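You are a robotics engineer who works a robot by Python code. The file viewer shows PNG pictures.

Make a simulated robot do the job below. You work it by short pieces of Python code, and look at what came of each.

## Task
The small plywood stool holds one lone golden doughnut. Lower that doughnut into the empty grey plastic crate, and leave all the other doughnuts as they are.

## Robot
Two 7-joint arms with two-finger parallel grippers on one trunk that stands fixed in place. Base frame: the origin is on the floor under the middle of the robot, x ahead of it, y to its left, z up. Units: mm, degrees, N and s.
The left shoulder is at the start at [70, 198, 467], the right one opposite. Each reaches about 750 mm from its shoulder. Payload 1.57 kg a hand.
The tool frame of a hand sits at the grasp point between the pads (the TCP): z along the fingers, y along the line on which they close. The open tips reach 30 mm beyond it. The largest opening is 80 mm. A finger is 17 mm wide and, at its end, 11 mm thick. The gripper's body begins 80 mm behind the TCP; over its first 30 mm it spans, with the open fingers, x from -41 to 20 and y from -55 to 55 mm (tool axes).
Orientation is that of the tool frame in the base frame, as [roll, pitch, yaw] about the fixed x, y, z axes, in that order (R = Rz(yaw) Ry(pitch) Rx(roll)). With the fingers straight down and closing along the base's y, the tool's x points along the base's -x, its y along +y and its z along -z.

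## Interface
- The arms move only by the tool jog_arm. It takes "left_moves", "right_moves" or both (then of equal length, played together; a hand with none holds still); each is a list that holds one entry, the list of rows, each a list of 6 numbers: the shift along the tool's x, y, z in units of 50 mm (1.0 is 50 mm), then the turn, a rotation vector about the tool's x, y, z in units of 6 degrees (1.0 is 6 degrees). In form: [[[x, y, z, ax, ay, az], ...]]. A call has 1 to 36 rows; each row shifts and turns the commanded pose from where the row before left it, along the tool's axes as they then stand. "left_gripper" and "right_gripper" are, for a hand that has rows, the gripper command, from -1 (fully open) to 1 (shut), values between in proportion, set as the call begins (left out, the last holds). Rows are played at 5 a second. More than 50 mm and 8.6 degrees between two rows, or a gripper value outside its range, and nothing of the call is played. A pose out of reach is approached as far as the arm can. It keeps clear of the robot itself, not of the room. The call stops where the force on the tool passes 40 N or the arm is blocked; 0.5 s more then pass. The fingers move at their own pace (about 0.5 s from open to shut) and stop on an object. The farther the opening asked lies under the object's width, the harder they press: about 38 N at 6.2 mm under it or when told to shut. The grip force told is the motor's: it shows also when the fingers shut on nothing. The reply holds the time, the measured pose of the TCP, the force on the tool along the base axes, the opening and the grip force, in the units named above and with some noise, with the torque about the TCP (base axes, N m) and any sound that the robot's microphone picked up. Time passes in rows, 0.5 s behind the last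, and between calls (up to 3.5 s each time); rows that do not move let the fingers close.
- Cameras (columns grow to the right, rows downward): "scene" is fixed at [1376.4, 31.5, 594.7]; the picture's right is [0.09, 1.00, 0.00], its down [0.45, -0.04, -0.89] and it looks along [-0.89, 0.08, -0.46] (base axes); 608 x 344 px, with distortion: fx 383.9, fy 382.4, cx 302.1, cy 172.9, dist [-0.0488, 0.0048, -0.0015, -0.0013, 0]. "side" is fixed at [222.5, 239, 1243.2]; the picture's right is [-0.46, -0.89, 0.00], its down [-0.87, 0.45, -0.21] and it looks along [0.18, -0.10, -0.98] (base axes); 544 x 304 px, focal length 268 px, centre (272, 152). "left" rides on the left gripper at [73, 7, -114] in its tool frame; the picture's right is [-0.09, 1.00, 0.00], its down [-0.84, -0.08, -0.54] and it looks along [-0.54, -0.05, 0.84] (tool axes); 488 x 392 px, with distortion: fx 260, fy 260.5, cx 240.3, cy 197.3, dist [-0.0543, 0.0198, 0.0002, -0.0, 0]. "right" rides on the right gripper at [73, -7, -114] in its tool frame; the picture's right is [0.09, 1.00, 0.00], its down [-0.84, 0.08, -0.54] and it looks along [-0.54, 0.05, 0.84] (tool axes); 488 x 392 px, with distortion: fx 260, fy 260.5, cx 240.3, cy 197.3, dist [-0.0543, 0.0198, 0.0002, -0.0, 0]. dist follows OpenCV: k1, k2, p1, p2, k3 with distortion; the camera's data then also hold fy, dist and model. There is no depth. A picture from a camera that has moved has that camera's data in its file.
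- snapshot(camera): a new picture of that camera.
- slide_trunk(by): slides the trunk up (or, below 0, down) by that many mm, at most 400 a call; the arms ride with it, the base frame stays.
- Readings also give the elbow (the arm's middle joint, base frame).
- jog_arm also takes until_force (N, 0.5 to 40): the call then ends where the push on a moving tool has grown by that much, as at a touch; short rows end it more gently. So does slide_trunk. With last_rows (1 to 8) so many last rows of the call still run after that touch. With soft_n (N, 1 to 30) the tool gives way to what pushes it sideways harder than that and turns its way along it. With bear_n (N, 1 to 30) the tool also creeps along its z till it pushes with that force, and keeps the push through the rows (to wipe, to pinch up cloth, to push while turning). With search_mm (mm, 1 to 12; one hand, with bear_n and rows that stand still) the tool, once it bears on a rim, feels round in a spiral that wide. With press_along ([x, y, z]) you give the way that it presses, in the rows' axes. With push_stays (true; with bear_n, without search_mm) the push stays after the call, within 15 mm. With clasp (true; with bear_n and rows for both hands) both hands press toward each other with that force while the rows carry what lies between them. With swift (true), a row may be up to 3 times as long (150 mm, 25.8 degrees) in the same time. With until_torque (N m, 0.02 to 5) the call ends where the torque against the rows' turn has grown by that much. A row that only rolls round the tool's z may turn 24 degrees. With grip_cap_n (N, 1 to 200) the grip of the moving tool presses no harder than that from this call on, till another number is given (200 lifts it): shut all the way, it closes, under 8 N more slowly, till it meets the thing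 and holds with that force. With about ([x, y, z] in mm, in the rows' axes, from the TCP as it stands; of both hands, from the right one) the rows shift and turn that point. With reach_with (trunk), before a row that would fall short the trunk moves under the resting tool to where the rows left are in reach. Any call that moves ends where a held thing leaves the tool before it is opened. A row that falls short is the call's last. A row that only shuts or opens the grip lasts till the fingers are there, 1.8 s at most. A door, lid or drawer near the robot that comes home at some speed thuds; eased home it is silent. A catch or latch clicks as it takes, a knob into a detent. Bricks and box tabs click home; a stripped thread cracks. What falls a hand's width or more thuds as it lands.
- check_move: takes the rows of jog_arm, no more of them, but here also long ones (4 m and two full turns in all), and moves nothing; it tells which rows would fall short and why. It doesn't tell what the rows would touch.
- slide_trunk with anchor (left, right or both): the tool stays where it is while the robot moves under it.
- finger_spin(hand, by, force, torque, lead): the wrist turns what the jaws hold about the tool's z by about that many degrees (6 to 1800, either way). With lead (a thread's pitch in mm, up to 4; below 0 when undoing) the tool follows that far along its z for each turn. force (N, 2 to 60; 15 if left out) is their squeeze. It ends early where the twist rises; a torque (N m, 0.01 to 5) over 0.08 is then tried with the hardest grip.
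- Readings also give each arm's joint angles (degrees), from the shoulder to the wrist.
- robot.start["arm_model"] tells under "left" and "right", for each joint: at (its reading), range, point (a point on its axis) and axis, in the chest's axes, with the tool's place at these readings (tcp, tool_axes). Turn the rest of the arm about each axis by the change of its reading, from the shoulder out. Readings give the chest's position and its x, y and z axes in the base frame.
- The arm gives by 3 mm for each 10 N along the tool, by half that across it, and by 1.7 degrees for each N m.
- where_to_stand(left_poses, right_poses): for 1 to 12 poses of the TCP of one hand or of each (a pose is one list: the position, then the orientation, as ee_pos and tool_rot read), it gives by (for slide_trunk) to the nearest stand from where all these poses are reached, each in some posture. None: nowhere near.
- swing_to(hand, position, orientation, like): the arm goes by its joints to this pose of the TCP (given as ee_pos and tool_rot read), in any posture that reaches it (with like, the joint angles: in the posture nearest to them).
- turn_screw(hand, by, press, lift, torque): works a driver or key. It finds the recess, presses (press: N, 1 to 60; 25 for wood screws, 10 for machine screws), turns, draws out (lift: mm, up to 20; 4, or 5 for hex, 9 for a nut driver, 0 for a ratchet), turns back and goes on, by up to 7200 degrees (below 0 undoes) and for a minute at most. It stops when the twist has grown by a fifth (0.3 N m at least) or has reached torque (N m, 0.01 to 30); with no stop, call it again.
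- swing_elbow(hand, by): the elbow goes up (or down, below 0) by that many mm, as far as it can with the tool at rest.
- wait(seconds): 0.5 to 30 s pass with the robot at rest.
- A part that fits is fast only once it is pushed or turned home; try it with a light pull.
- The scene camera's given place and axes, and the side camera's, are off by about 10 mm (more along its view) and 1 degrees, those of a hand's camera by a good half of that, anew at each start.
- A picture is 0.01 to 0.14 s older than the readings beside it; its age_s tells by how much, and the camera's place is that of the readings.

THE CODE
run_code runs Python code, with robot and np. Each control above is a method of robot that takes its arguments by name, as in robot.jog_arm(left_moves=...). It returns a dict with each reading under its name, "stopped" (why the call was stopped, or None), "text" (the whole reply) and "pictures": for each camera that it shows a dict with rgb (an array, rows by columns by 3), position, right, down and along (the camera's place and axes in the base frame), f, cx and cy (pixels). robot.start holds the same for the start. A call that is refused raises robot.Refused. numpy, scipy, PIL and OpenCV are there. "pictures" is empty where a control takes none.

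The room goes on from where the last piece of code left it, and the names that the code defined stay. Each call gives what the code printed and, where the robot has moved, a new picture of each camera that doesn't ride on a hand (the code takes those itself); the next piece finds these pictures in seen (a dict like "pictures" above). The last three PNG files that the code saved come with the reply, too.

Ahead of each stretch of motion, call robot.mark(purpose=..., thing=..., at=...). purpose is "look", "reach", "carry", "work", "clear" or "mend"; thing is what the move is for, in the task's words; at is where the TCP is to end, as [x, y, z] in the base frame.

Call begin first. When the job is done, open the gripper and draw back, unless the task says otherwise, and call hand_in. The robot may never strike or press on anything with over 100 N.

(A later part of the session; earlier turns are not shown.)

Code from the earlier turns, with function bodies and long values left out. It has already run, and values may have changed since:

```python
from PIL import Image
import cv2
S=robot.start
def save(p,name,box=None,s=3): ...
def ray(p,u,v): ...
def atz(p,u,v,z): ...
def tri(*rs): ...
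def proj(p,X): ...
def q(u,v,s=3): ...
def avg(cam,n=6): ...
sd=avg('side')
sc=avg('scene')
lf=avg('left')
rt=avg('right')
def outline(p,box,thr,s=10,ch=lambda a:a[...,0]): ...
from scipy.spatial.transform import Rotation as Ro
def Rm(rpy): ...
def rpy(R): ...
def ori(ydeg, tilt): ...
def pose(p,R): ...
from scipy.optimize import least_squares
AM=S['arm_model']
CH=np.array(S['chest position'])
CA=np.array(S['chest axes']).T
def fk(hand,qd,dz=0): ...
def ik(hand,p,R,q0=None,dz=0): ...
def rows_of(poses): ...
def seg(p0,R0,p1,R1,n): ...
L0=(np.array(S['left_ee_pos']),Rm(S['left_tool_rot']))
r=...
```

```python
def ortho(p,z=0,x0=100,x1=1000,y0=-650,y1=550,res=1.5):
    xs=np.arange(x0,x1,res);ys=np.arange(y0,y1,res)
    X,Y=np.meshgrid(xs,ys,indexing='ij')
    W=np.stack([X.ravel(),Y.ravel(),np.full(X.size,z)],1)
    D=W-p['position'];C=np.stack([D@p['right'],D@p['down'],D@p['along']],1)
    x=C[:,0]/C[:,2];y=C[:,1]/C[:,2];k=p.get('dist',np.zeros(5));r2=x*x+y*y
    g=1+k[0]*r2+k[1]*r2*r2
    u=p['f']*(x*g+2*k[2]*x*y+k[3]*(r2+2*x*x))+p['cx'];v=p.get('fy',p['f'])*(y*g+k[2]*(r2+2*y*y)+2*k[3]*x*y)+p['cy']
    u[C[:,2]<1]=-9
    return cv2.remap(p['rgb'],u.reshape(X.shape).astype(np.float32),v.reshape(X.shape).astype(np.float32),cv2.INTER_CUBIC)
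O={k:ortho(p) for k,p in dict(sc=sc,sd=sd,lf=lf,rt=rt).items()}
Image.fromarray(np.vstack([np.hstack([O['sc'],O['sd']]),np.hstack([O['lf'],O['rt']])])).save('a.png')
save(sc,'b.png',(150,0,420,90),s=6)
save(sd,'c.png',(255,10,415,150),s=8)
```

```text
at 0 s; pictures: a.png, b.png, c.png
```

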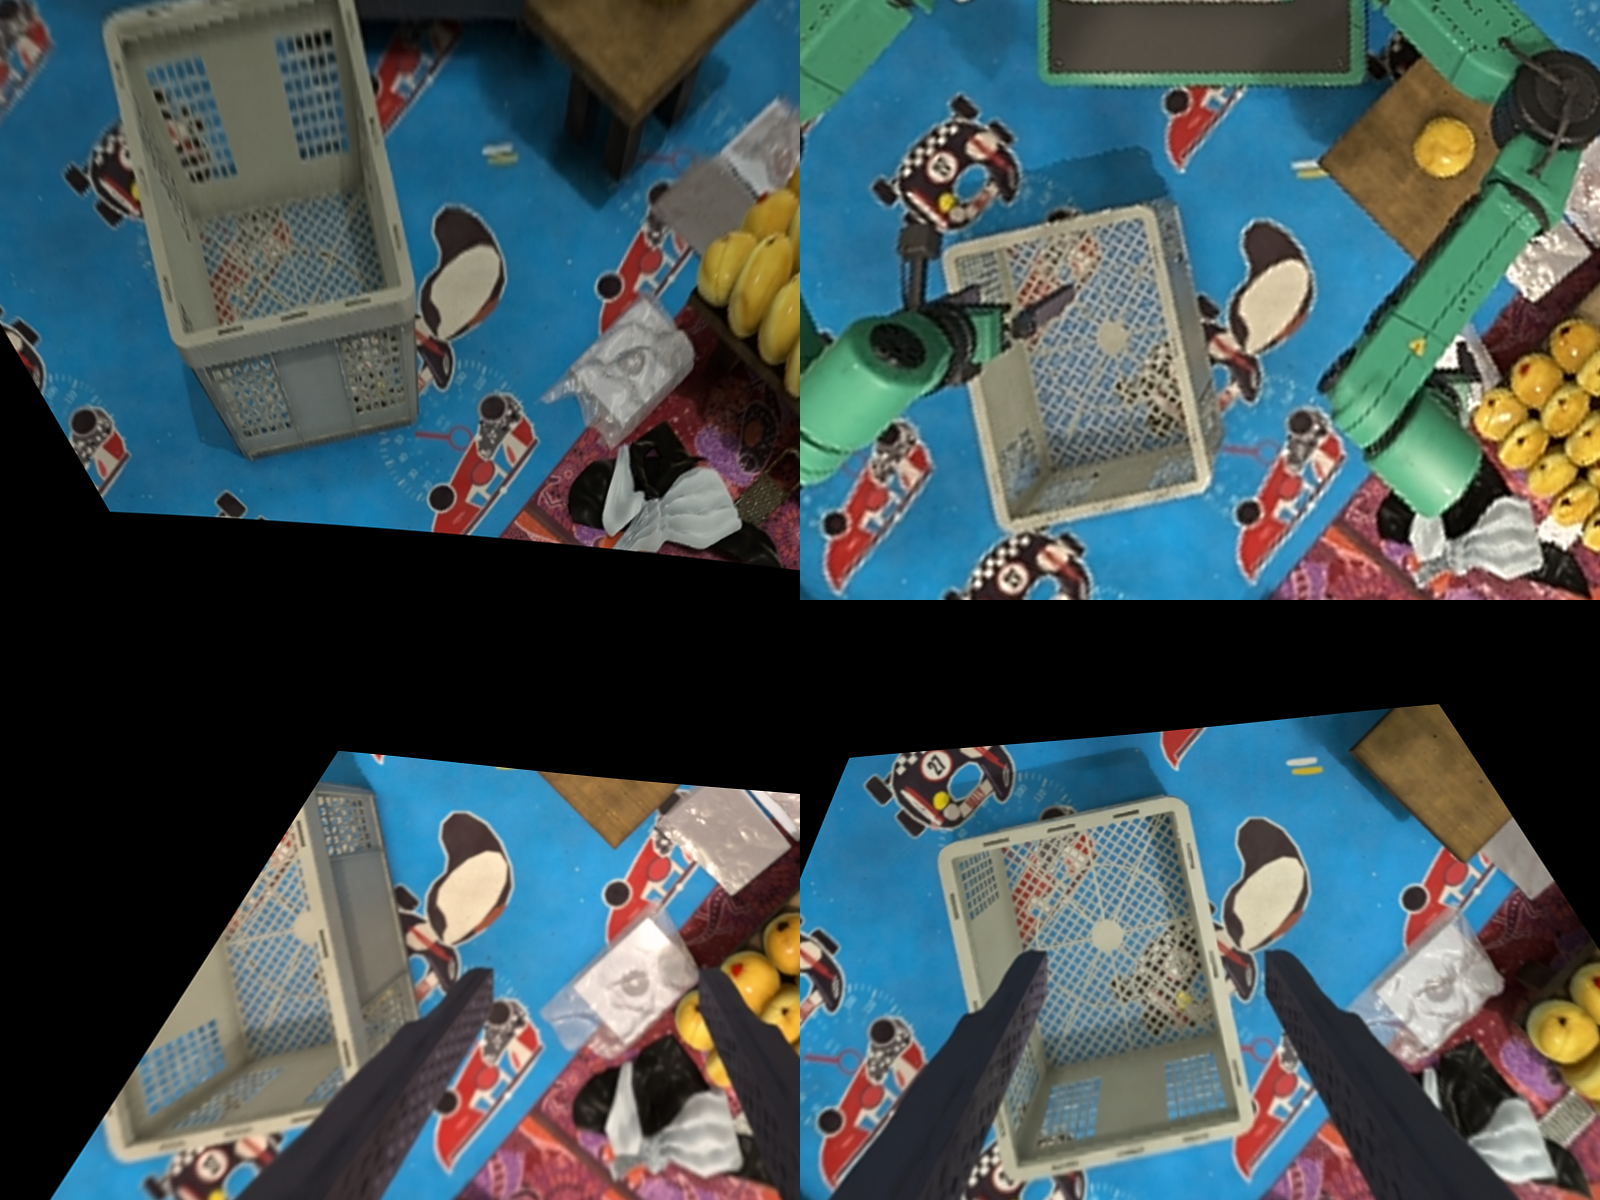

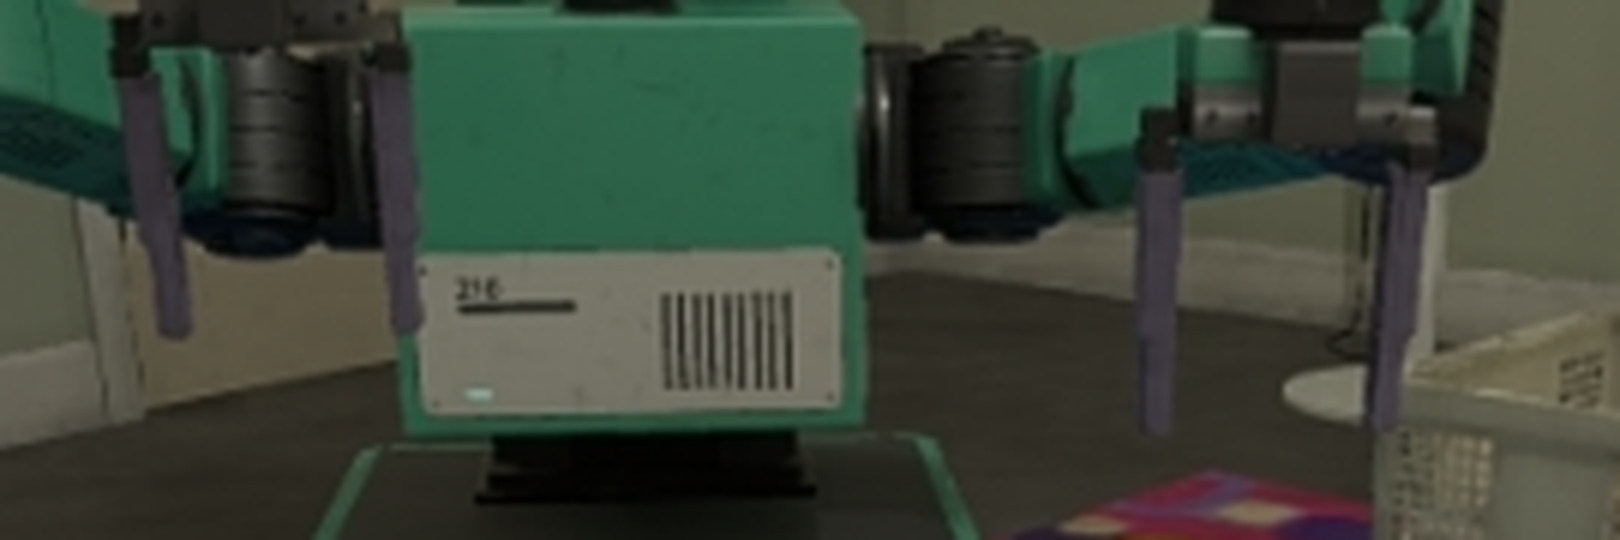

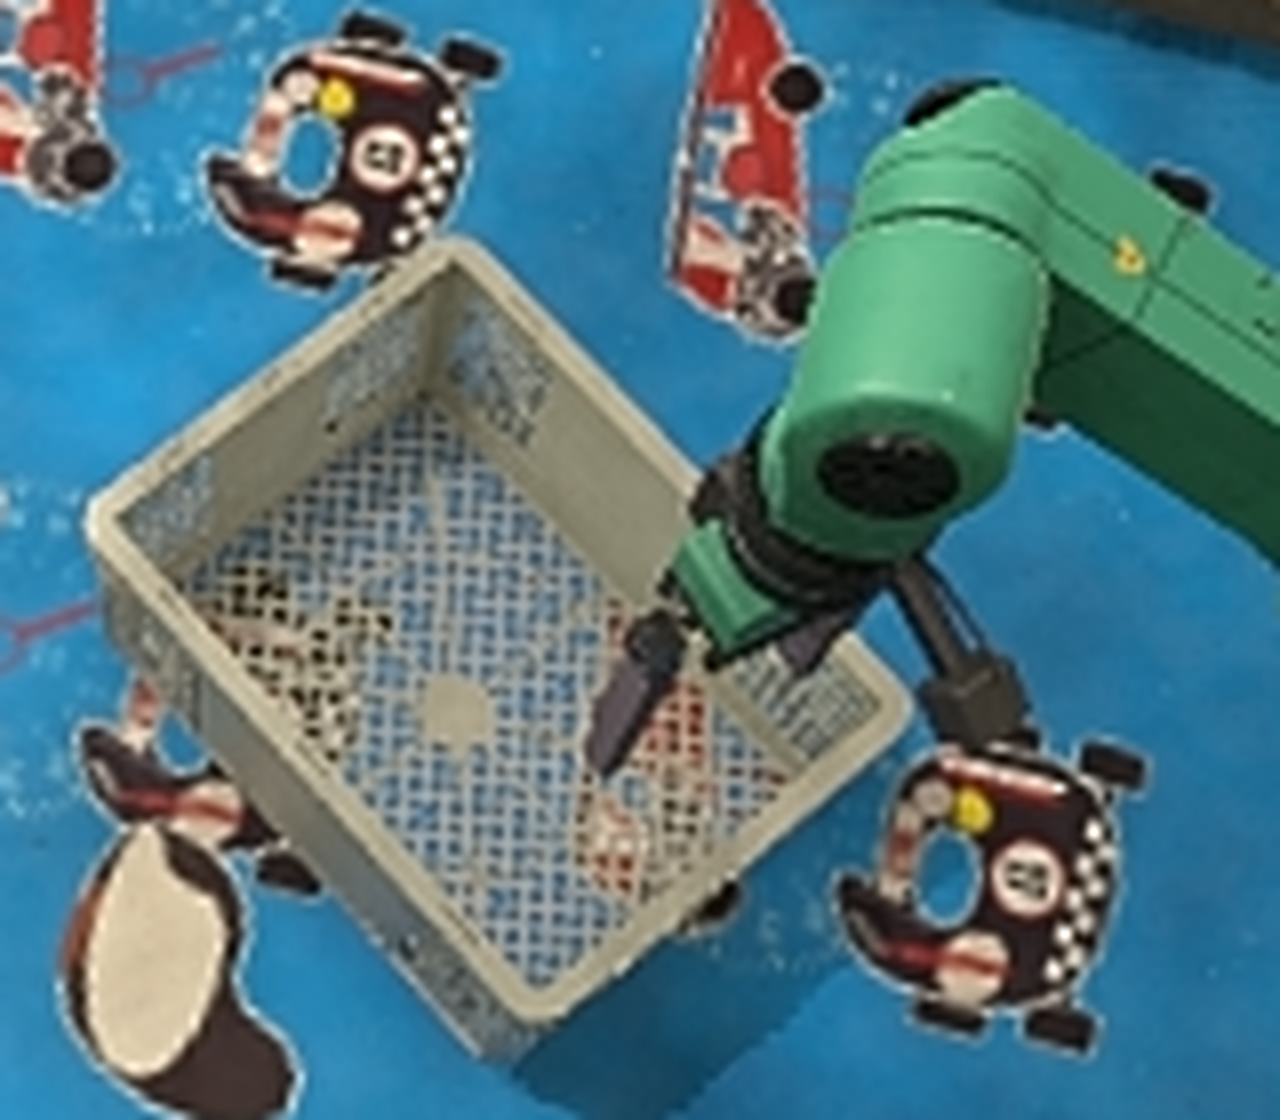

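```python
cams=dict(sc=sc,sd=sd,lf=lf,rt=rt)
# floor features in the ortho image of 'sd' (col,row), and the cameras that see them
feat=[((459,232),'sc lf rt'),((495,275),'sc lf rt'),((470,335),'sc lf rt'),((506,422),'sc rt'),((448,510),'sc lf rt'),((490,470),'sc lf'),
      ((382,152),'rt'),((140,185),'rt'),((88,192),'sc rt'),((96,440),'sc rt'),((36,523),'rt'),((455,570),'lf rt'),((445,375),'sc lf rt')]
def w_of(c,r): return np.array([100+1.5*r,-650+1.5*c,0])
def match(A,B,c,r,h=20,s=22):
    T=A[r-h:r+h+1,c-h:c+h+1];Bp=cv2.copyMakeBorder(B,60,60,60,60,cv2.BORDER_CONSTANT)
    I=Bp[r-h-s+60:r+h+s+61,c-h-s+60:c+h+s+61]
    M=cv2.matchTemplate(I,T,cv2.TM_CCOEFF_NORMED);_,mx,_,loc=cv2.minMaxLoc(M)
    return c+loc[0]-s,r+loc[1]-s,mx
obs=[];pts0=[]
for (c,r),cs in feat:
    i=len(pts0);pts0.append(w_of(c,r));obs.append((i,'sd',proj(sd,w_of(c,r))[0]))
    for k in cs.split():
        c2,r2,m=match(O['sd'],O[k],c,r);print((c,r),k,c2-c,r2-r,round(m,2))
        if m>.7: obs.append((i,k,proj(cams[k],w_of(c2,r2))[0]))
i=len(pts0);c,r=616,292;pts0.append(w_of(c,r));obs.append((i,'lf',proj(lf,w_of(c,r))[0]))
for k in ('sc','rt'):
    c2,r2,m=match(O['lf'],O[k],c,r);print(k,c2-c,r2-r,m);obs.append((i,k,proj(cams[k],w_of(c2,r2))[0]))
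NF=len(pts0)
def cq(u,v,box,s): return ((u+.5)/s-.5+box[0],(v+.5)/s-.5+box[1])
free={'stoolA':{'sc':cq(108,385,(290,120),10),'sd':cq(672,192,(215,155),10),'rt':q(803,74,2)},
      'stoolF':{'sc':cq(652,580,(290,120),10),'lf':q(494,134,2),'rt':q(882,261,2)},
      'in3':{'sd':cq(543,990,(255,10),8),'rt':q(520,144,2),'sc':q(671,480)},
      'in4':{'sd':cq(880,712,(255,10),8),'rt':q(201,188,2),'sc':q(379,518)},
      'in2':{'sd':cq(114,520,(255,10),8),'rt':q(546,488,2),'sc':q(722,686)},
      'in1':{'sd':cq(455,262,(255,10),8),'rt':q(328,507,2),'sc':q(331,753)},
      'disc':{'sd':cq(457,712,(255,10),8),'rt':q(417,305,2),'lf':tuple(proj(lf,w_of(311,329))[0])},
      'donut':{'sd':cq(326,431,(215,155),10),'sc':cq(657,285,(290,120),10)}}
for n,d in free.items():
    i=len(pts0);pts0.append(tri(*[ray(cams[k],*uv) for k,uv in d.items()])[0])
    for k,uv in d.items(): obs.append((i,k,np.array(uv)))
Lp=np.array(S['left_ee_pos']);Rp=np.array(S['right_ee_pos'])
known=[(Rp+[0,-45.5,-30],'sc',cq(176,338,(150,0),6)),(Rp+[0,45.5,-30],'sc',cq(407,334,(150,0),6)),
       (Lp+[0,-45.5,-30],'sc',cq(1156,434,(150,0),6)),(Lp+[0,45.5,-30],'sc',cq(1382,430,(150,0),6)),
       (Rp+[0,45.5,-30],'sd',cq(597,768,(255,10),8))]
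names=list(cams)
def adj(p,x):
    p=dict(p);R=Ro.from_rotvec(np.radians(x[3:])).as_matrix();p['position']=p['position']+x[:3]
    for k in ('right','down','along'):p[k]=R@p[k]
    return p
def res(x):
    cs={k:adj(cams[k],x[6*j:6*j+6]) for j,k in enumerate(names)};X=x[24:].reshape(-1,3);r=[]
    for i,k,uv in obs: r+=list((proj(cs[k],X[i])[0]-uv)/.5)
    for Xk,k,uv in known: r+=list((proj(cs[k],Xk)[0]-uv)/.8)
    for j,k in enumerate(names):
        s=1 if k in('sc','sd') else .5
        r+=list(x[6*j:6*j+3]/(8*s))+list(x[6*j+3:6*j+6]/(.7*s))
    r+=list((X[:NF,2]-X[:NF,2].mean())/.3)+[(X[:NF,2].mean()-2)/2]
    return np.array(r)
sol=least_squares(res,np.r_[np.zeros(24),np.ravel(pts0)])
print(sol.cost,len(sol.fun),sol.x[:24].reshape(4,6).round(2))
X=sol.x[24:].reshape(-1,3);print(X[:NF,2].mean())
PT=dict(zip(free,X[NF:]))
for n in PT:print(n,PT[n].round(1))
CX={k:sol.x[6*j:6*j+6] for j,k in enumerate(names)}
```

```text
(459, 232) sc -9 -14 0.98
(459, 232) lf -2 -8 0.97
(459, 232) rt -5 -3 0.97
(495, 275) sc -9 -14 0.98
(495, 275) lf -2 -8 0.98
(495, 275) rt -5 -3 0.98
(470, 335) sc -9 -14 0.99
(470, 335) lf -2 -9 0.98
(470, 335) rt -2 -5 0.96
(506, 422) sc -8 -15 0.96
(506, 422) rt 22 -11 0.39
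(448, 510) sc -7 -15 0.95
(448, 510) lf -2 -10 0.74
(448, 510) rt 12 -12 0.4
(490, 470) sc -8 -15 0.93
(490, 470) lf -3 -10 0.93
(382, 152) rt -6 -1 0.94
(140, 185) rt -6 -2 0.95
(88, 192) sc -8 -13 0.94
(88, 192) rt -6 -2 0.95
(96, 440) sc -4 -13 0.79
(96, 440) rt -6 -3 0.82
(36, 523) rt -5 -2 0.97
(455, 570) lf -3 -11 0.97
(455, 570) rt -5 -3 0.97
(445, 375) sc -8 -14 0.94
(445, 375) lf -3 -10 0.88
(445, 375) rt -5 -3 0.91
sc -8 -7 0.9781468510627747
rt -3 5 0.9924779534339905
35.26969585137385 179 [[10.12  8.39 13.76 -0.26 -0.51 -0.02]
 [ 4.36 -4.37  2.74 -0.16  0.6  -0.02]
 [ 2.36 -4.39  0.68 -0.04 -0.08  0.15]
 [-3.12 -0.77  2.61  0.14  0.23 -0.14]]
3.02866000998844
stoolA [325.9 123.9 100.8]
stoolF [466.  265.3 100.8]
in3 [ 395.6 -100.6  141. ]
in4 [ 448.5 -353.7  140.2]
in2 [740.6 -29.4 147.3]
in1 [ 792.4 -273.7  146.9]
disc [ 598.1 -189.8   -1.2]
donut [303.  300.5 118.4]
at 0 s; pictures: none, as the robot has not moved
```

```python
C={k:adj(cams[k],CX[k]) for k in cams}
ang=np.radians(11.8);ea=np.array([np.cos(ang),np.sin(ang),0]);eb=np.array([np.sin(ang),-np.cos(ang),0]);c0=np.array([396,-101.5,0])
def ab(p): d=np.array(p)-c0;return np.stack([d@ea,d@eb,d[...,2]],-1)
def wab(a,b,z): return c0+a*ea+b*eb+[0,0,z]
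print(ab(atz(C['sd'],*cq(425,385,(255,10),8),6)),ab(atz(C['sd'],*cq(172,580,(255,10),8),6)),ab(atz(C['rt'],*q(346,432,2),6)),ab(atz(C['sc'],*q(412,645),6)),ab(atz(C['sc'],*q(678,602),6)))
Rr=Rm(S['right_tool_rot'])
print('cam housing',(proj(C['sd'],Rp+np.array([[73,-7,-114],[81,-7,-127],[90,-7,-140]])@Rr.T)-[255,10]+.5)*8)
def box(x,y,z,n=5): return np.array([[a,b,c] for a in np.linspace(*x,n) for b in np.linspace(*y,n) for c in np.linspace(*z,n)])
def cyl(r,z): return np.array([[r*np.cos(t),r*np.sin(t),c] for t in np.linspace(0,6.283,25) for c in np.arange(z[0],z[1]+1,5)])
camax=np.array([[-0.09,1,0],[-.84,-.08,-.54],[-.54,-.05,.84]])
HAND=np.vstack([box((-9,9),(-52,52),(-30,25)),box((-14,14),(-56,56),(-100,-30)),box((-41,20),(-42,42),(-118,-80),7),cyl(34,(-245,-118)),
   np.array([73,7,-114])+box((-17,17),(-17,17),(-34,0))@camax])
def clear(p,R):
    W=ab(p+HAND@R.T);d=np.minimum(np.minimum(W[:,0],352-W[:,0]),np.minimum(W[:,1],253-W[:,1]));h=W[:,2]-145
    return np.where(h>0,np.hypot(np.maximum(d,0),h),d).min()
from scipy.optimize import minimize
sh=np.array([70,198,467.])
for yd in (192,205,220,235,250):
  for t in (15,25,35):
    for roll in (0,):
        R=ori(yd,-t)
        f=lambda x:np.linalg.norm(wab(x[0],x[1],36)-210*R[:,2]-sh)+20*max(0,15-clear(wab(x[0],x[1],36),R))
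        r=minimize(f,[130,130],method='Nelder-Mead');p=wab(*r.x,36)
        print(yd,t,r.x.round(),p.round(),'wrist',(p-210*R[:,2]).round(),round(r.fun),robot.where_to_stand(left_poses=[pose(p,R)])['text'][:20])
for yd in (180,190,200,210):
    print(yd,[(t,[robot.where_to_stand(right_poses=[pose([303,300,128],ori(yd-180*k,t*(1-2*k)))])['text'][4:10] for k in (0,1)]) for t in (25,35,45,55)])
```

```text
[356.59864029 256.05574244   6.        ] [355.26291003  45.86819011   6.        ] [348.95870376 257.67027791   6.        ] [  4.92087489 253.79450348   6.        ] [-0.09406349  3.53684211  6.        ]
cam housing [[939.05803197 716.64479195]
 [966.77878028 721.41112302]
 [997.31230132 728.99212343]]
192 15 [71. 85.] [ 483. -170.   36.] wrist [ 472. -117.  239.] 559 by: None
192 25 [ 71. 105.] [ 487. -189.   36.] wrist [ 469. -103.  226.] 554 by: None
192 35 [ 71. 136.] [ 494. -220.   36.] wrist [ 468. -102.  208.] 562 by: None
205 15 [79. 93.] [ 492. -176.   36.] wrist [ 469. -127.  239.] 563 by: None
205 25 [ 82. 109.] [ 499. -192.   36.] wrist [ 461. -111.  226.] 554 by: None
205 35 [ 85. 133.] [ 507. -215.   36.] wrist [ 456. -106.  208.] 555 by: None
220 15 [85. 97.] [ 499. -179.   36.] wrist [ 464. -137.  239.] 565 by: None
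220 25 [ 93. 112.] [ 510. -192.   36.] wrist [ 453. -124.  226.] 555 by: None
220 35 [100. 124.] [ 519. -203.   36.] wrist [ 442. -111.  208.] 548 by: None
235 15 [94. 95.] [ 507. -175.   36.] wrist [ 463. -144.  239.] 568 by: None
235 25 [105. 107.] [ 521. -185.   36.] wrist [ 448. -134.  226.] 558 by: None
235 35 [115. 118.] [ 533. -193.   36.] wrist [ 434. -124.  208.] 551 by: None
250 15 [97. 88.] [ 509. -168.   36.] wrist [ 458. -149.  239.] 568 by: None
250 25 [111.  97.] [ 524. -173.   36.] wrist [ 441. -143.  226.] 558 by: None
250 35 [123. 104.] [ 538. -178.   36.] wrist [ 425. -137.  208.] 552 by: None
180 [(25, ['None', 'None']), (35, ['0.0', '0.0']), (45, ['0.0', '0.0']), (55, ['0.0', '0.0'])]
190 [(25, ['None', 'None']), (35, ['0.0', '0.0']), (45, ['0.0', '0.0']), (55, ['0.0', '0.0'])]
200 [(25, ['None', 'None']), (35, ['0.0', 'None']), (45, ['0.0', '0.0']), (55, ['0.0', '0.0'])]
210 [(25, ['None', 'None']), (35, ['None', 'None']), (45, ['0.0', 'None']), (55, ['0.0', '0.0'])]
at 0 s; pictures: scene, side
```

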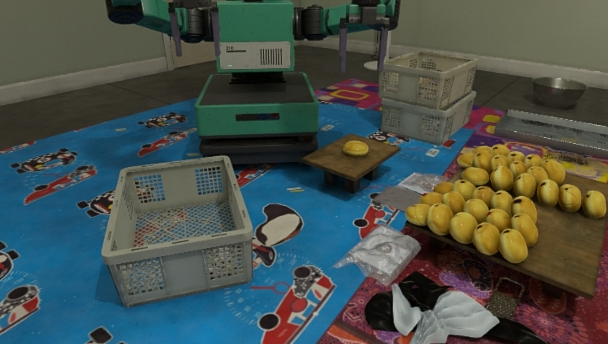

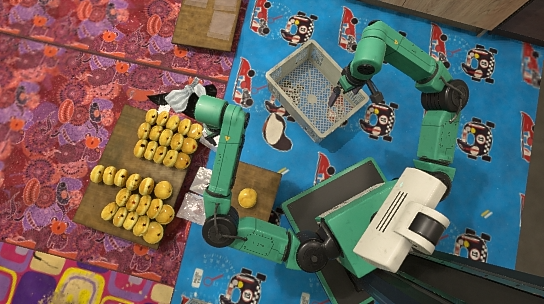

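```python
rng=np.random.default_rng(0)
def ikm(hand,p,R,q0,dz=0):
    m=AM[hand];rg=np.array(m['range'])
    def f(x):
        T,RT,_=fk(hand,x,dz);mg=np.minimum(x-rg[:,0],rg[:,1]-x)
        return np.r_[T-p,200*Ro.from_matrix(RT@R.T).as_rotvec(),0.03*np.maximum(0,25-mg)]
    r=least_squares(f,np.clip(q0,rg[:,0]+.6,rg[:,1]-.6),bounds=(rg[:,0]+.5,rg[:,1]-.5),max_nfev=80)
    return r.x,np.linalg.norm(r.fun[:6])
G=np.array([303,300,126.])
for yd in (195,205,213):
  for t in (35,45,55):
    for k in (0,1):
      R=ori(yd-180*k,t*(1-2*k));out=[]
      for q0 in ([80,-15,-110,65,-100,30,0],[80,-15,-110,65,-100,30,160],[80,-15,-110,65,80,-30,0],[80,-15,-110,65,80,-30,160],[80,-15,-110,65,-100,30,-160]):
        x,e=ikm('right',G,R,np.array(q0,float))
        if e<1 and not any(abs(x-o).max()<10 for o in out): out.append(x)
      print(yd,t,'cam under' if k==0 else 'cam over',[list(o.round().astype(int).tolist()) for o in out])
```

```text
195 35 cam under [[57, -19, -88, 47, -96, 52, 133], [58, -16, -95, 74, 68, -52, -16]]
195 35 cam over [[57, -19, -89, 47, -96, 52, -47], [62, -20, -97, 47, -86, 48, -47], [43, -18, -81, 72, 54, -63, 156]]
195 45 cam under [[55, -13, -92, 51, -84, 42, 123], [55, -10, -94, 78, 71, -42, -21], [73, -17, -122, 56, -39, 26, 112]]
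195 45 cam over [[61, -14, -102, 52, -70, 36, -58], [43, -12, -83, 77, 61, -52, 153], [55, -13, -92, 51, -84, 42, -57]]
195 55 cam under [[53, -9, -97, 53, -63, 33, 105], [52, -6, -93, 78, 78, -34, -32], [62, -10, -113, 56, -38, 25, 97]]
195 55 cam over [[55, -9, -101, 53, -58, 31, -76], [51, -6, -92, 78, 78, -35, 147]]
205 35 cam under [[60, -20, -93, 66, 79, -55, -34]]
205 35 cam over [[60, -20, -93, 66, 79, -55, 146]]
205 45 cam under [[58, -18, -97, 41, -67, 48, 105], [57, -15, -91, 68, 86, -48, -42], [62, -19, -106, 42, -55, 44, 103]]
205 45 cam over [[60, -18, -101, 41, -62, 46, -76], [57, -15, -91, 68, 86, -48, 138]]
205 55 cam under [[56, -15, -104, 42, -45, 43, 89], [54, -12, -88, 67, 96, -44, -55], [62, -16, -115, 45, -29, 39, 84]]
205 55 cam over [[56, -15, -104, 42, -45, 43, -91], [54, -12, -88, 67, 96, -44, 125]]
213 35 cam under []
213 35 cam over []
213 45 cam under [[58, -20, -88, 57, 95, -55, -58]]
213 45 cam over [[58, -20, -88, 57, 95, -55, 122]]
213 55 cam under [[55, -19, -84, 53, 104, -54, -70]]
213 55 cam over [[55, -19, -84, 53, 104, -54, 110]]
at 0 s; pictures: none, as the robot has not moved
```

```python
R0=(Rp,Rr)
D=np.array([303,301,121.])
for yd in (15,20,25,30,35):
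  for t in (35,40,45,50):
    R=ori(yd,-t);z=R[:,2]
    back=(101+4+30*np.cos(np.radians(t))+8.5*np.sin(np.radians(t))-121)/np.cos(np.radians(t))
    g=D-back*z;pre=g-90*z
    ps=[R0]+seg(*R0,pre,R,14)+seg(pre,R,g,R,3)+seg(g,R,g+[0,20,0],R,4)
    r=robot.check_move(right_moves=[rows_of(ps)])
    print(yd,t,round(back),r['text'][:170])
print()
for p,yd,t in (([487,-189,36],192,25),([499,-192,36],205,25),([510,-192,36],220,25),([521,-185,36],235,25),([519,-203,36],220,35)):
    print(p,yd,t,robot.where_to_stand(left_poses=[pose(np.array(p)+[0,0,38],ori(yd,-t))])['text'],[a.round() for a in ikm('left',np.array(p),ori(yd,-t),np.array([65,-10,-105,59,55,-50,170.]),-40)])
```

```text
15 35 16 right hand would fall short: row 21 (row 21: the arm would meet the robot's body; short by 5.0 mm and 0.0 degrees; no clear posture reaches the last pose from here; it do
15 40 16 every row is in reach
15 45 16 every row is in reach
15 50 15 every row is in reach
20 35 16 right hand would fall short: row 19, 20, 21 (row 19: the arm would meet the robot's body; short by 4.0 mm and 0.0 degrees; no clear posture reaches the last pose from her
20 40 16 right hand would fall short: row 21 (row 21: the arm would meet the robot's body; short by 4.0 mm and 0.0 degrees; no clear posture reaches the last pose from here; it do
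20 45 16 every row is in reach
20 50 15 every row is in reach
25 35 16 right hand would fall short: row 18, 19, 20, 21 (row 18: the arm would meet the robot's body; short by 6.0 mm and 0.0 degrees; no clear posture reaches the last pose from
25 40 16 right hand would fall short: row 19, 20, 21 (row 19: the arm would meet the robot's body; short by 4.0 mm and 0.0 degrees; no clear posture reaches the last pose from her
25 45 16 right hand would fall short: row 21 (row 21: the arm would meet the robot's body; short by 5.0 mm and 0.0 degrees; no clear posture reaches the last pose from here; it do
25 50 15 every row is in reach
30 35 16 right hand would fall short: row 17, 18, 19, 20, 21 (row 17: the arm would meet the robot's body; short by 15.0 mm and 0.0 degrees; no clear posture reaches the last pose
30 40 16 right hand would fall short: row 17, 18, 19, 20, 21 (row 17: the arm would meet the robot's body; short by 5.0 mm and 0.0 degrees; no clear posture reaches the last pose 
30 45 16 right hand would fall short: row 18, 19, 20, 21 (row 18: the arm would meet the robot's body; short by 5.0 mm and 0.0 degrees; no clear posture reaches the last pose from
30 50 15 right hand would fall short: row 18, 19, 20 (row 18: the arm would meet the robot's body; short by 4.0 mm and 0.0 degrees; no clear posture reaches the last pose from her
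35 35 16 right hand would fall short: row 16, 17, 18, 19, 20, 21 (row 16: the arm would meet the robot's body; short by 4.0 mm and 0.0 degrees; no clear posture reaches the last p
35 40 16 right hand would fall short: row 17, 18, 19, 20, 21 (row 17: the arm would meet the robot's body; short by 24.0 mm and 0.0 degrees; no clear posture reaches the last pose
35 45 16 right hand would fall short: row 17, 18, 19, 20, 21 (row 17: the arm would meet the robot's body; short by 18.0 mm and 0.0 degrees; no clear posture reaches the last pose
35 50 15 right hand would fall short: row 17, 18, 19, 20 (row 17: the arm would meet the robot's body; short by 17.0 mm and 0.0 degrees; no clear posture reaches the last pose fro

[487, -189, 36] 192 25 by: None [array([ 55., -17., -78.,  44.,  60., -57., 159.]), np.float64(0.0)]
[499, -192, 36] 205 25 by: None [array([ 49., -22., -65.,  39.,  40., -58., 169.]), np.float64(0.0)]
[510, -192, 36] 220 25 by: None [array([ 38., -22., -47.,  47.,  20., -60., 171.]), np.float64(31.0)]
[521, -185, 36] 235 25 by: None [array([ 32., -22., -36.,  52.,  13., -59., 171.]), np.float64(65.0)]
[519, -203, 36] 220 35 by: None [array([ 34., -22., -45.,  48.,  17., -50., 171.]), np.float64(22.0)]
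at 0 s; pictures: scene, side
```

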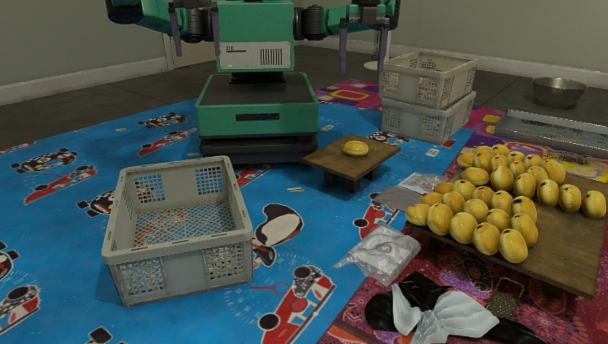

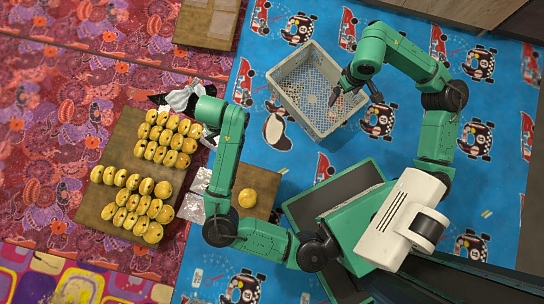

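```python
Rg=ori(22,-45);z=Rg[:,2];g=D-16*z;pre=g-90*z
for yd in (-78,-68,-58):
  for a,b in ((200,126),(220,120),(235,110)):
    Rq=ori(yd,-45);pl=wab(a,b,34)
    up=g+[15,-40,75];ov=pl+[0,0,180]
    ps=[R0]+seg(*R0,pre,Rg,9)+seg(pre,Rg,g,Rg,2)+seg(g,Rg,up,Rg,2)+seg(up,Rg,ov,Rq,14)+seg(ov,Rq,pl,Rq,5)
    r=robot.check_move(right_moves=[rows_of(ps)])
    x,e=ikm('right',pl,Rq,np.array([60,20,-100,70,-50,45,0.]))
    print(yd,a,b,pl.round(),round(clear(pl,Rq)),r['text'][:150],x.round(),ab(fk('right',x)[2][[3,4,5]]).round().tolist())
```

```text
-78 200 126 [ 618. -184.   34.] 29 every row is in reach [  69.   31. -114.   49. -114.   10.   37.] [[-155.0, 175.0, 376.0], [-77.0, 192.0, 324.0], [52.0, 126.0, 183.0]]
-78 220 120 [ 636. -174.   34.] 43 every row is in reach [  66.   26. -114.   39.  -86.    7.   10.] [[-150.0, 157.0, 361.0], [-74.0, 182.0, 310.0], [72.0, 121.0, 183.0]]
-78 235 110 [ 649. -161.   34.] 54 every row is in reach [  63.   22. -109.   32.  -76.    8.   -4.] [[-147.0, 139.0, 347.0], [-71.0, 167.0, 296.0], [87.0, 111.0, 183.0]]
-68 200 126 [ 618. -184.   34.] 31 every row is in reach [ 55.  35. -98.  47. -52.   7. -46.] [[-187.0, 182.0, 337.0], [-117.0, 205.0, 277.0], [54.0, 152.0, 183.0]]
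-68 220 120 [ 636. -174.   34.] 45 every row is in reach [  56.   29. -101.   39.  -38.    8.  -57.] [[-172.0, 161.0, 333.0], [-102.0, 187.0, 274.0], [74.0, 146.0, 183.0]]
-68 235 110 [ 649. -161.   34.] 55 every row is in reach [  56.   23. -101.   32.  -35.   10.  -59.] [[-161.0, 140.0, 327.0], [-90.0, 169.0, 270.0], [89.0, 136.0, 183.0]]
-58 200 126 [ 618. -184.   34.] 36 every row is in reach [ 53.  34. -97.  44. -25.  14. -80.] [[-189.0, 178.0, 331.0], [-120.0, 204.0, 270.0], [61.0, 177.0, 183.0]]
-58 220 120 [ 636. -174.   34.] 50 every row is in reach [ 54.  26. -98.  33. -22.  18. -82.] [[-171.0, 152.0, 325.0], [-103.0, 184.0, 267.0], [81.0, 171.0, 183.0]]
-58 235 110 [ 649. -161.   34.] 53 every row is in reach [  57.   20. -111.   27.   -3.   18.  -89.] [[-156.0, 131.0, 327.0], [-86.0, 164.0, 271.0], [96.0, 161.0, 183.0]]
at 0 s; pictures: scene, side
```

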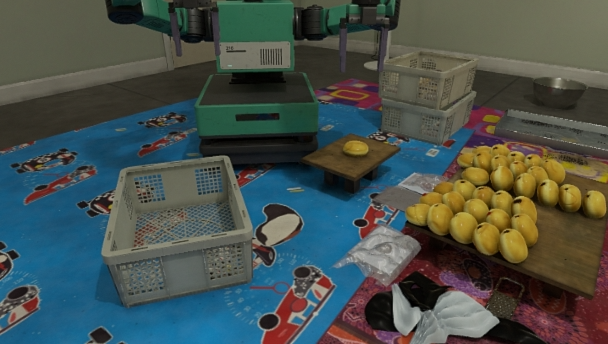

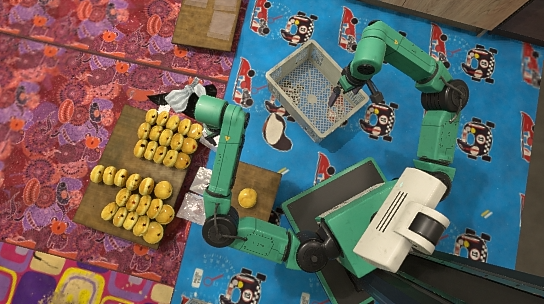

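```python
def ease(p0,R0_,p1,R1,n):
    rv=Ro.from_matrix(R0_.T@R1).as_rotvec();p0=np.array(p0,float);p1=np.array(p1,float)
    return [(p0+(p1-p0)*s,R0_@Ro.from_rotvec(rv*s).as_matrix()) for s in (1-np.cos(np.linspace(0,np.pi,n+1)[1:]))/2]
pre=g-80*z
ps=[R0]+ease(*R0,pre,Rg,18)
rows=rows_of(ps)
c=robot.check_move(right_moves=[rows]);print(c['text'])
if 'every row' in c['text']:
    robot.mark(purpose='reach',thing='the lone golden doughnut on the stool',at=[float(v) for v in g])
    r=robot.jog_arm(right_moves=[rows],right_gripper=-1);print(r['text'])
    cmd=ps[-1]
    h1=avg('right',4);r1=r
    save(h1,'a.png',s=3)
```

```text
every row is in reach
time: 4.2
left_ee_pos: [487.3, 258.4, 431.4]
left_tool_rot: [-179.9, -0.2, -179.9]
left_ft_force: [-0.3, -0.5, -0.1]
left_moment: [0.03, 0.06, 0.01]
left_finger_gap: 80.2
left_finger_force: 0.1
left_joint angles: [104.1, 50.4, -75.2, 90.5, 100.2, -115.3, 43.8]
left_elbow: [241.3, 374.4, 518.5]
right_ee_pos: [327.0, 240.1, 188.0]
right_tool_rot: [179.9, -45.0, 112.4]
right_ft_force: [0.1, -0.8, -0.9]
right_moment: [0.0, 0.03, 0.02]
right_finger_gap: 79.7
right_finger_force: 0.1
right_joint angles: [72.2, 0.2, -99.8, 67.8, -62.4, 45.4, -63.3]
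right_elbow: [305.0, -168.5, 388.2]
right joints allow a turn about the tool's z of: [300.0, -110.0]
trunk travel left (down, up): [-40.0, 900.0]
chest position: [1.7, 0.1, 466.1]
chest axes: [[1.0, 0.0, -0.0029], [0.0, 1.0, -0.0012], [0.0029, 0.0012, 1.0]]
at 4 s; pictures: scene, side, a.png
```

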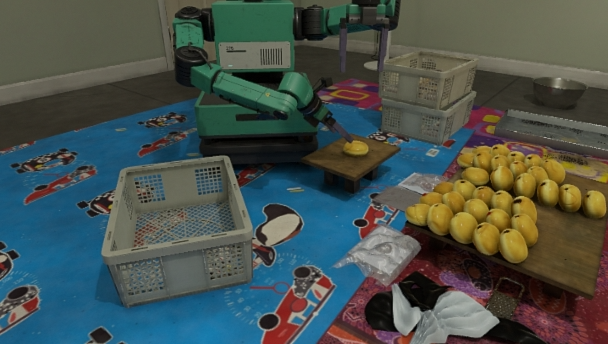

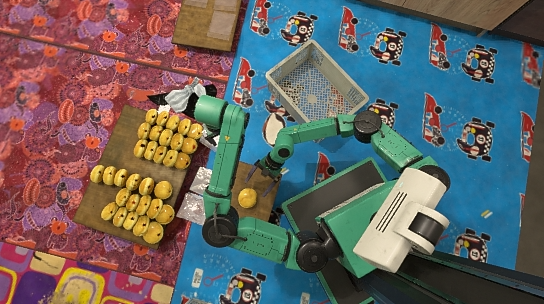

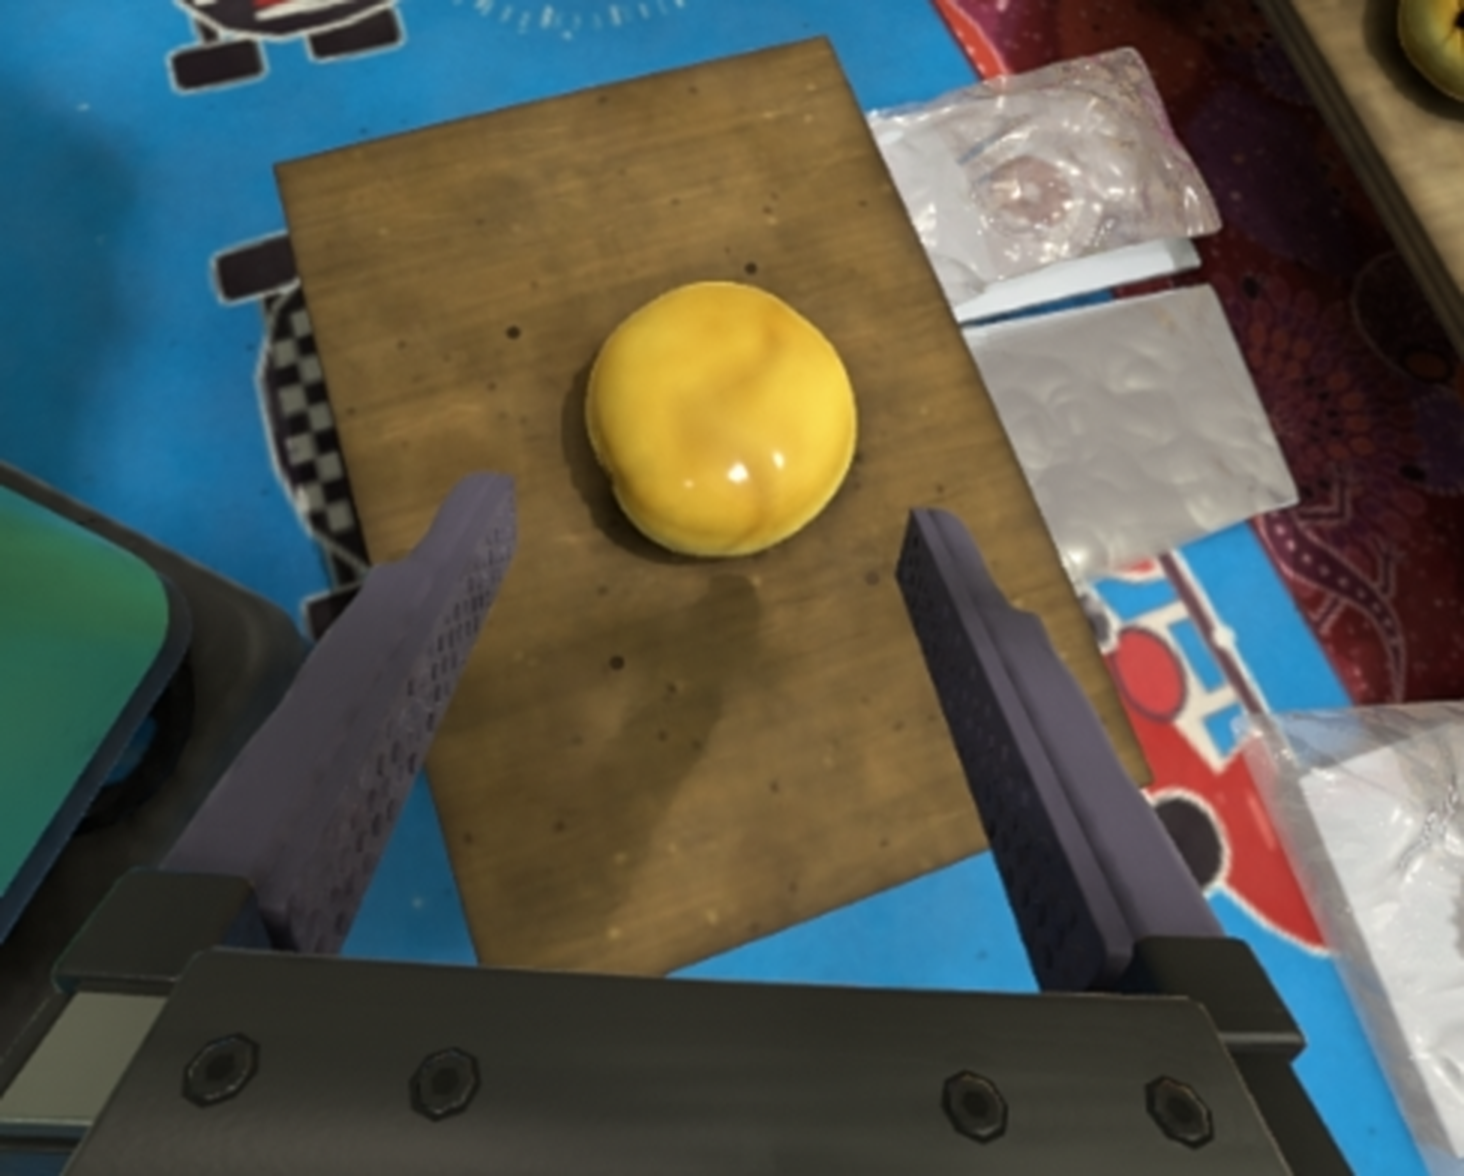

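```python
p1=np.array(r1['right_ee_pos']);R1=Rm(r1['right_tool_rot'])
def hadj(p,R,xt): return adj(p,np.r_[R@xt[:3],R@xt[3:]])
xt=np.r_[Rr.T@CX['rt'][:3],Rr.T@CX['rt'][3:]];print(xt)
tips=np.array([[8.5,-39.85,30],[-8.5,-39.85,30],[8.5,39.85,30],[-8.5,39.85,30]])
tuv=np.array([q(514,478),q(516,545),q(912,510),q(896,576)])
sd1=avg('side');sc1=avg('scene')
cams2=dict(cams,h1=h1)
obs2=list(obs);pts2=list(X);ix={n:NF+i for i,n in enumerate(free)}
obs2.append((ix['stoolF'],'h1',np.array(q(1154,783))))
def addpt(n,d):
    i=len(pts2);ix[n]=i;pts2.append(tri(*[ray(cams2[k],*uv) for k,uv in d.items()])[0])
    for k,uv in d.items(): obs2.append((i,k,np.array(uv)))
addpt('stoolB',{'h1':q(274,164),'sc':cq(610,133,(290,120),10)})
addpt('stoolL',{'h1':q(827,36),'sc':cq(1106,275,(290,120),10)})
addpt('knot1',{'h1':q(751,268),'sc':cq(825,303,(290,120),10),'sd':cq(225,535,(215,155),10)})
addpt('knot2',{'h1':q(513,332),'sd':cq(406,593,(215,155),10)})
addpt('knot3',{'h1':q(617,662),'sc':cq(424,343,(290,120),10)})
known2=known+[(p1+R1@t,'h1',uv) for t,uv in zip(tips,tuv)]
def res2(x):
    cs={k:adj(cams[k],x[6*j:6*j+6]) for j,k in enumerate(names)};X=x[24:].reshape(-1,3);r=[]
    cs['h1']=hadj(h1,R1,np.r_[Rr.T@x[18:21],Rr.T@x[21:24]])
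    for i,k,uv in obs2: r+=list((proj(cs[k],X[i])[0]-uv)/.5)
    for Xk,k,uv in known2: r+=list((proj(cs[k],Xk)[0]-uv)/.8)
    for j,k in enumerate(names):
        s=1 if k in('sc','sd') else .5
        r+=list(x[6*j:6*j+3]/(8*s))+list(x[6*j+3:6*j+6]/(.7*s))
    r+=list((X[:NF,2]-X[:NF,2].mean())/.3)+[(X[:NF,2].mean()-2)/2]
    return np.array(r)
s2=least_squares(res2,np.r_[sol.x[:24],np.ravel(pts2)]);print(s2.cost,s2.x[:24].reshape(4,6).round(2))
X2=s2.x[24:].reshape(-1,3)
for n in ix:print(n,X2[ix[n]].round(1))
xt=np.r_[Rr.T@s2.x[18:21],Rr.T@s2.x[21:24]];H=hadj(h1,R1,xt)
C={k:adj(cams[k],s2.x[6*j:6*j+6]) for j,k in enumerate(names)}
print(proj(H,p1+tips@R1.T)-tuv)
c=outline(h1,(185,85,295,195),140,s=4)
for zz in (116,121,126):
    W=np.array([atz(H,u,v,zz) for u,v in c]);T=(W-p1)@R1
    print(zz,cv2.fitEllipse(W[:,:2].astype(np.float32)),'tool y',T[:,1].min().round(1),T[:,1].max().round(1),T[T[:,1].argmin()].round(1),T[T[:,1].argmax()].round(1))
print([(a,round(float(np.ptp(W[:,:2]@[np.cos(np.radians(a)),np.sin(np.radians(a))])),1)) for a in range(-30,150,10)])
im=cv2.resize(h1['rgb'],None,fx=3,fy=3,interpolation=cv2.INTER_CUBIC)
for u,v in c: cv2.circle(im,(int(u*3+1),int(v*3+1)),0,(255,0,0),-1)
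for u,v in proj(H,p1+tips@R1.T): cv2.circle(im,(int(u*3+1),int(v*3+1)),2,(0,255,0),-1)
Image.fromarray(im[220:680,430:1000]).resize((1140,920)).save('a.png')
save(sc1,'b.png',(280,90,410,200),s=9)
```

```text
[ 3.12682384 -0.77701753 -2.60740037 -0.14246114  0.23128044  0.13694769]
62.64662612603541 [[10.55  8.12 10.13  0.08 -0.39 -0.09]
 [ 5.47 -8.69  0.52  0.19  0.6   0.08]
 [ 1.62 -1.68 -0.24  0.07 -0.11  0.28]
 [-2.87  1.02 -2.54  0.37  0.07  0.07]]
stoolA [326.8 126.3  99.6]
stoolF [465.3 269.2  98.4]
in3 [396.6 -97.1 139.4]
in4 [ 450.2 -348.7  137.4]
in2 [740.7 -25.6 145.2]
in1 [ 793.4 -269.2  143.9]
disc [ 598.3 -184.4   -1.4]
donut [304.  303.6 119.2]
stoolB [134.3 324.3 103.3]
stoolL [270.3 461.6 102.9]
knot1 [287.  362.5 103.4]
knot2 [231.8 307.  103.6]
knot3 [307.3 231.1 103.5]
[[ 1.47353215 -1.11302806]
 [ 2.00960159  1.02138078]
 [-1.51779029 -1.14668776]
 [-1.86044535  0.14399372]]
116 ((303.6380920410156, 309.1252136230469), (73.27249908447266, 84.850830078125), 38.16392135620117) tool y -33.3 42.1 [  9.4 -33.3 111.2] [ -1.2  42.1 100.7]
121 ((304.3103332519531, 306.8030090332031), (71.50373840332031, 82.80256652832031), 38.1639289855957) tool y -32.6 40.9 [ 11.  -32.6 105.7] [ 0.6 40.9 95.5]
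126 ((304.9825744628906, 304.48077392578125), (69.73497772216797, 80.75431060791016), 38.16392517089844) tool y -32.0 39.8 [ 12.7 -32.  100.3] [ 2.5 39.8 90.3]
[(-30, 78.1), (-20, 76.8), (-10, 76.0), (0, 75.5), (10, 74.1), (20, 72.3), (30, 70.7), (40, 69.7), (50, 69.4), (60, 71.6), (70, 74.0), (80, 76.2), (90, 78.1), (100, 80.2), (110, 80.8), (120, 80.8), (130, 80.6), (140, 79.3)]
at 4 s; pictures: a.png, b.png
```

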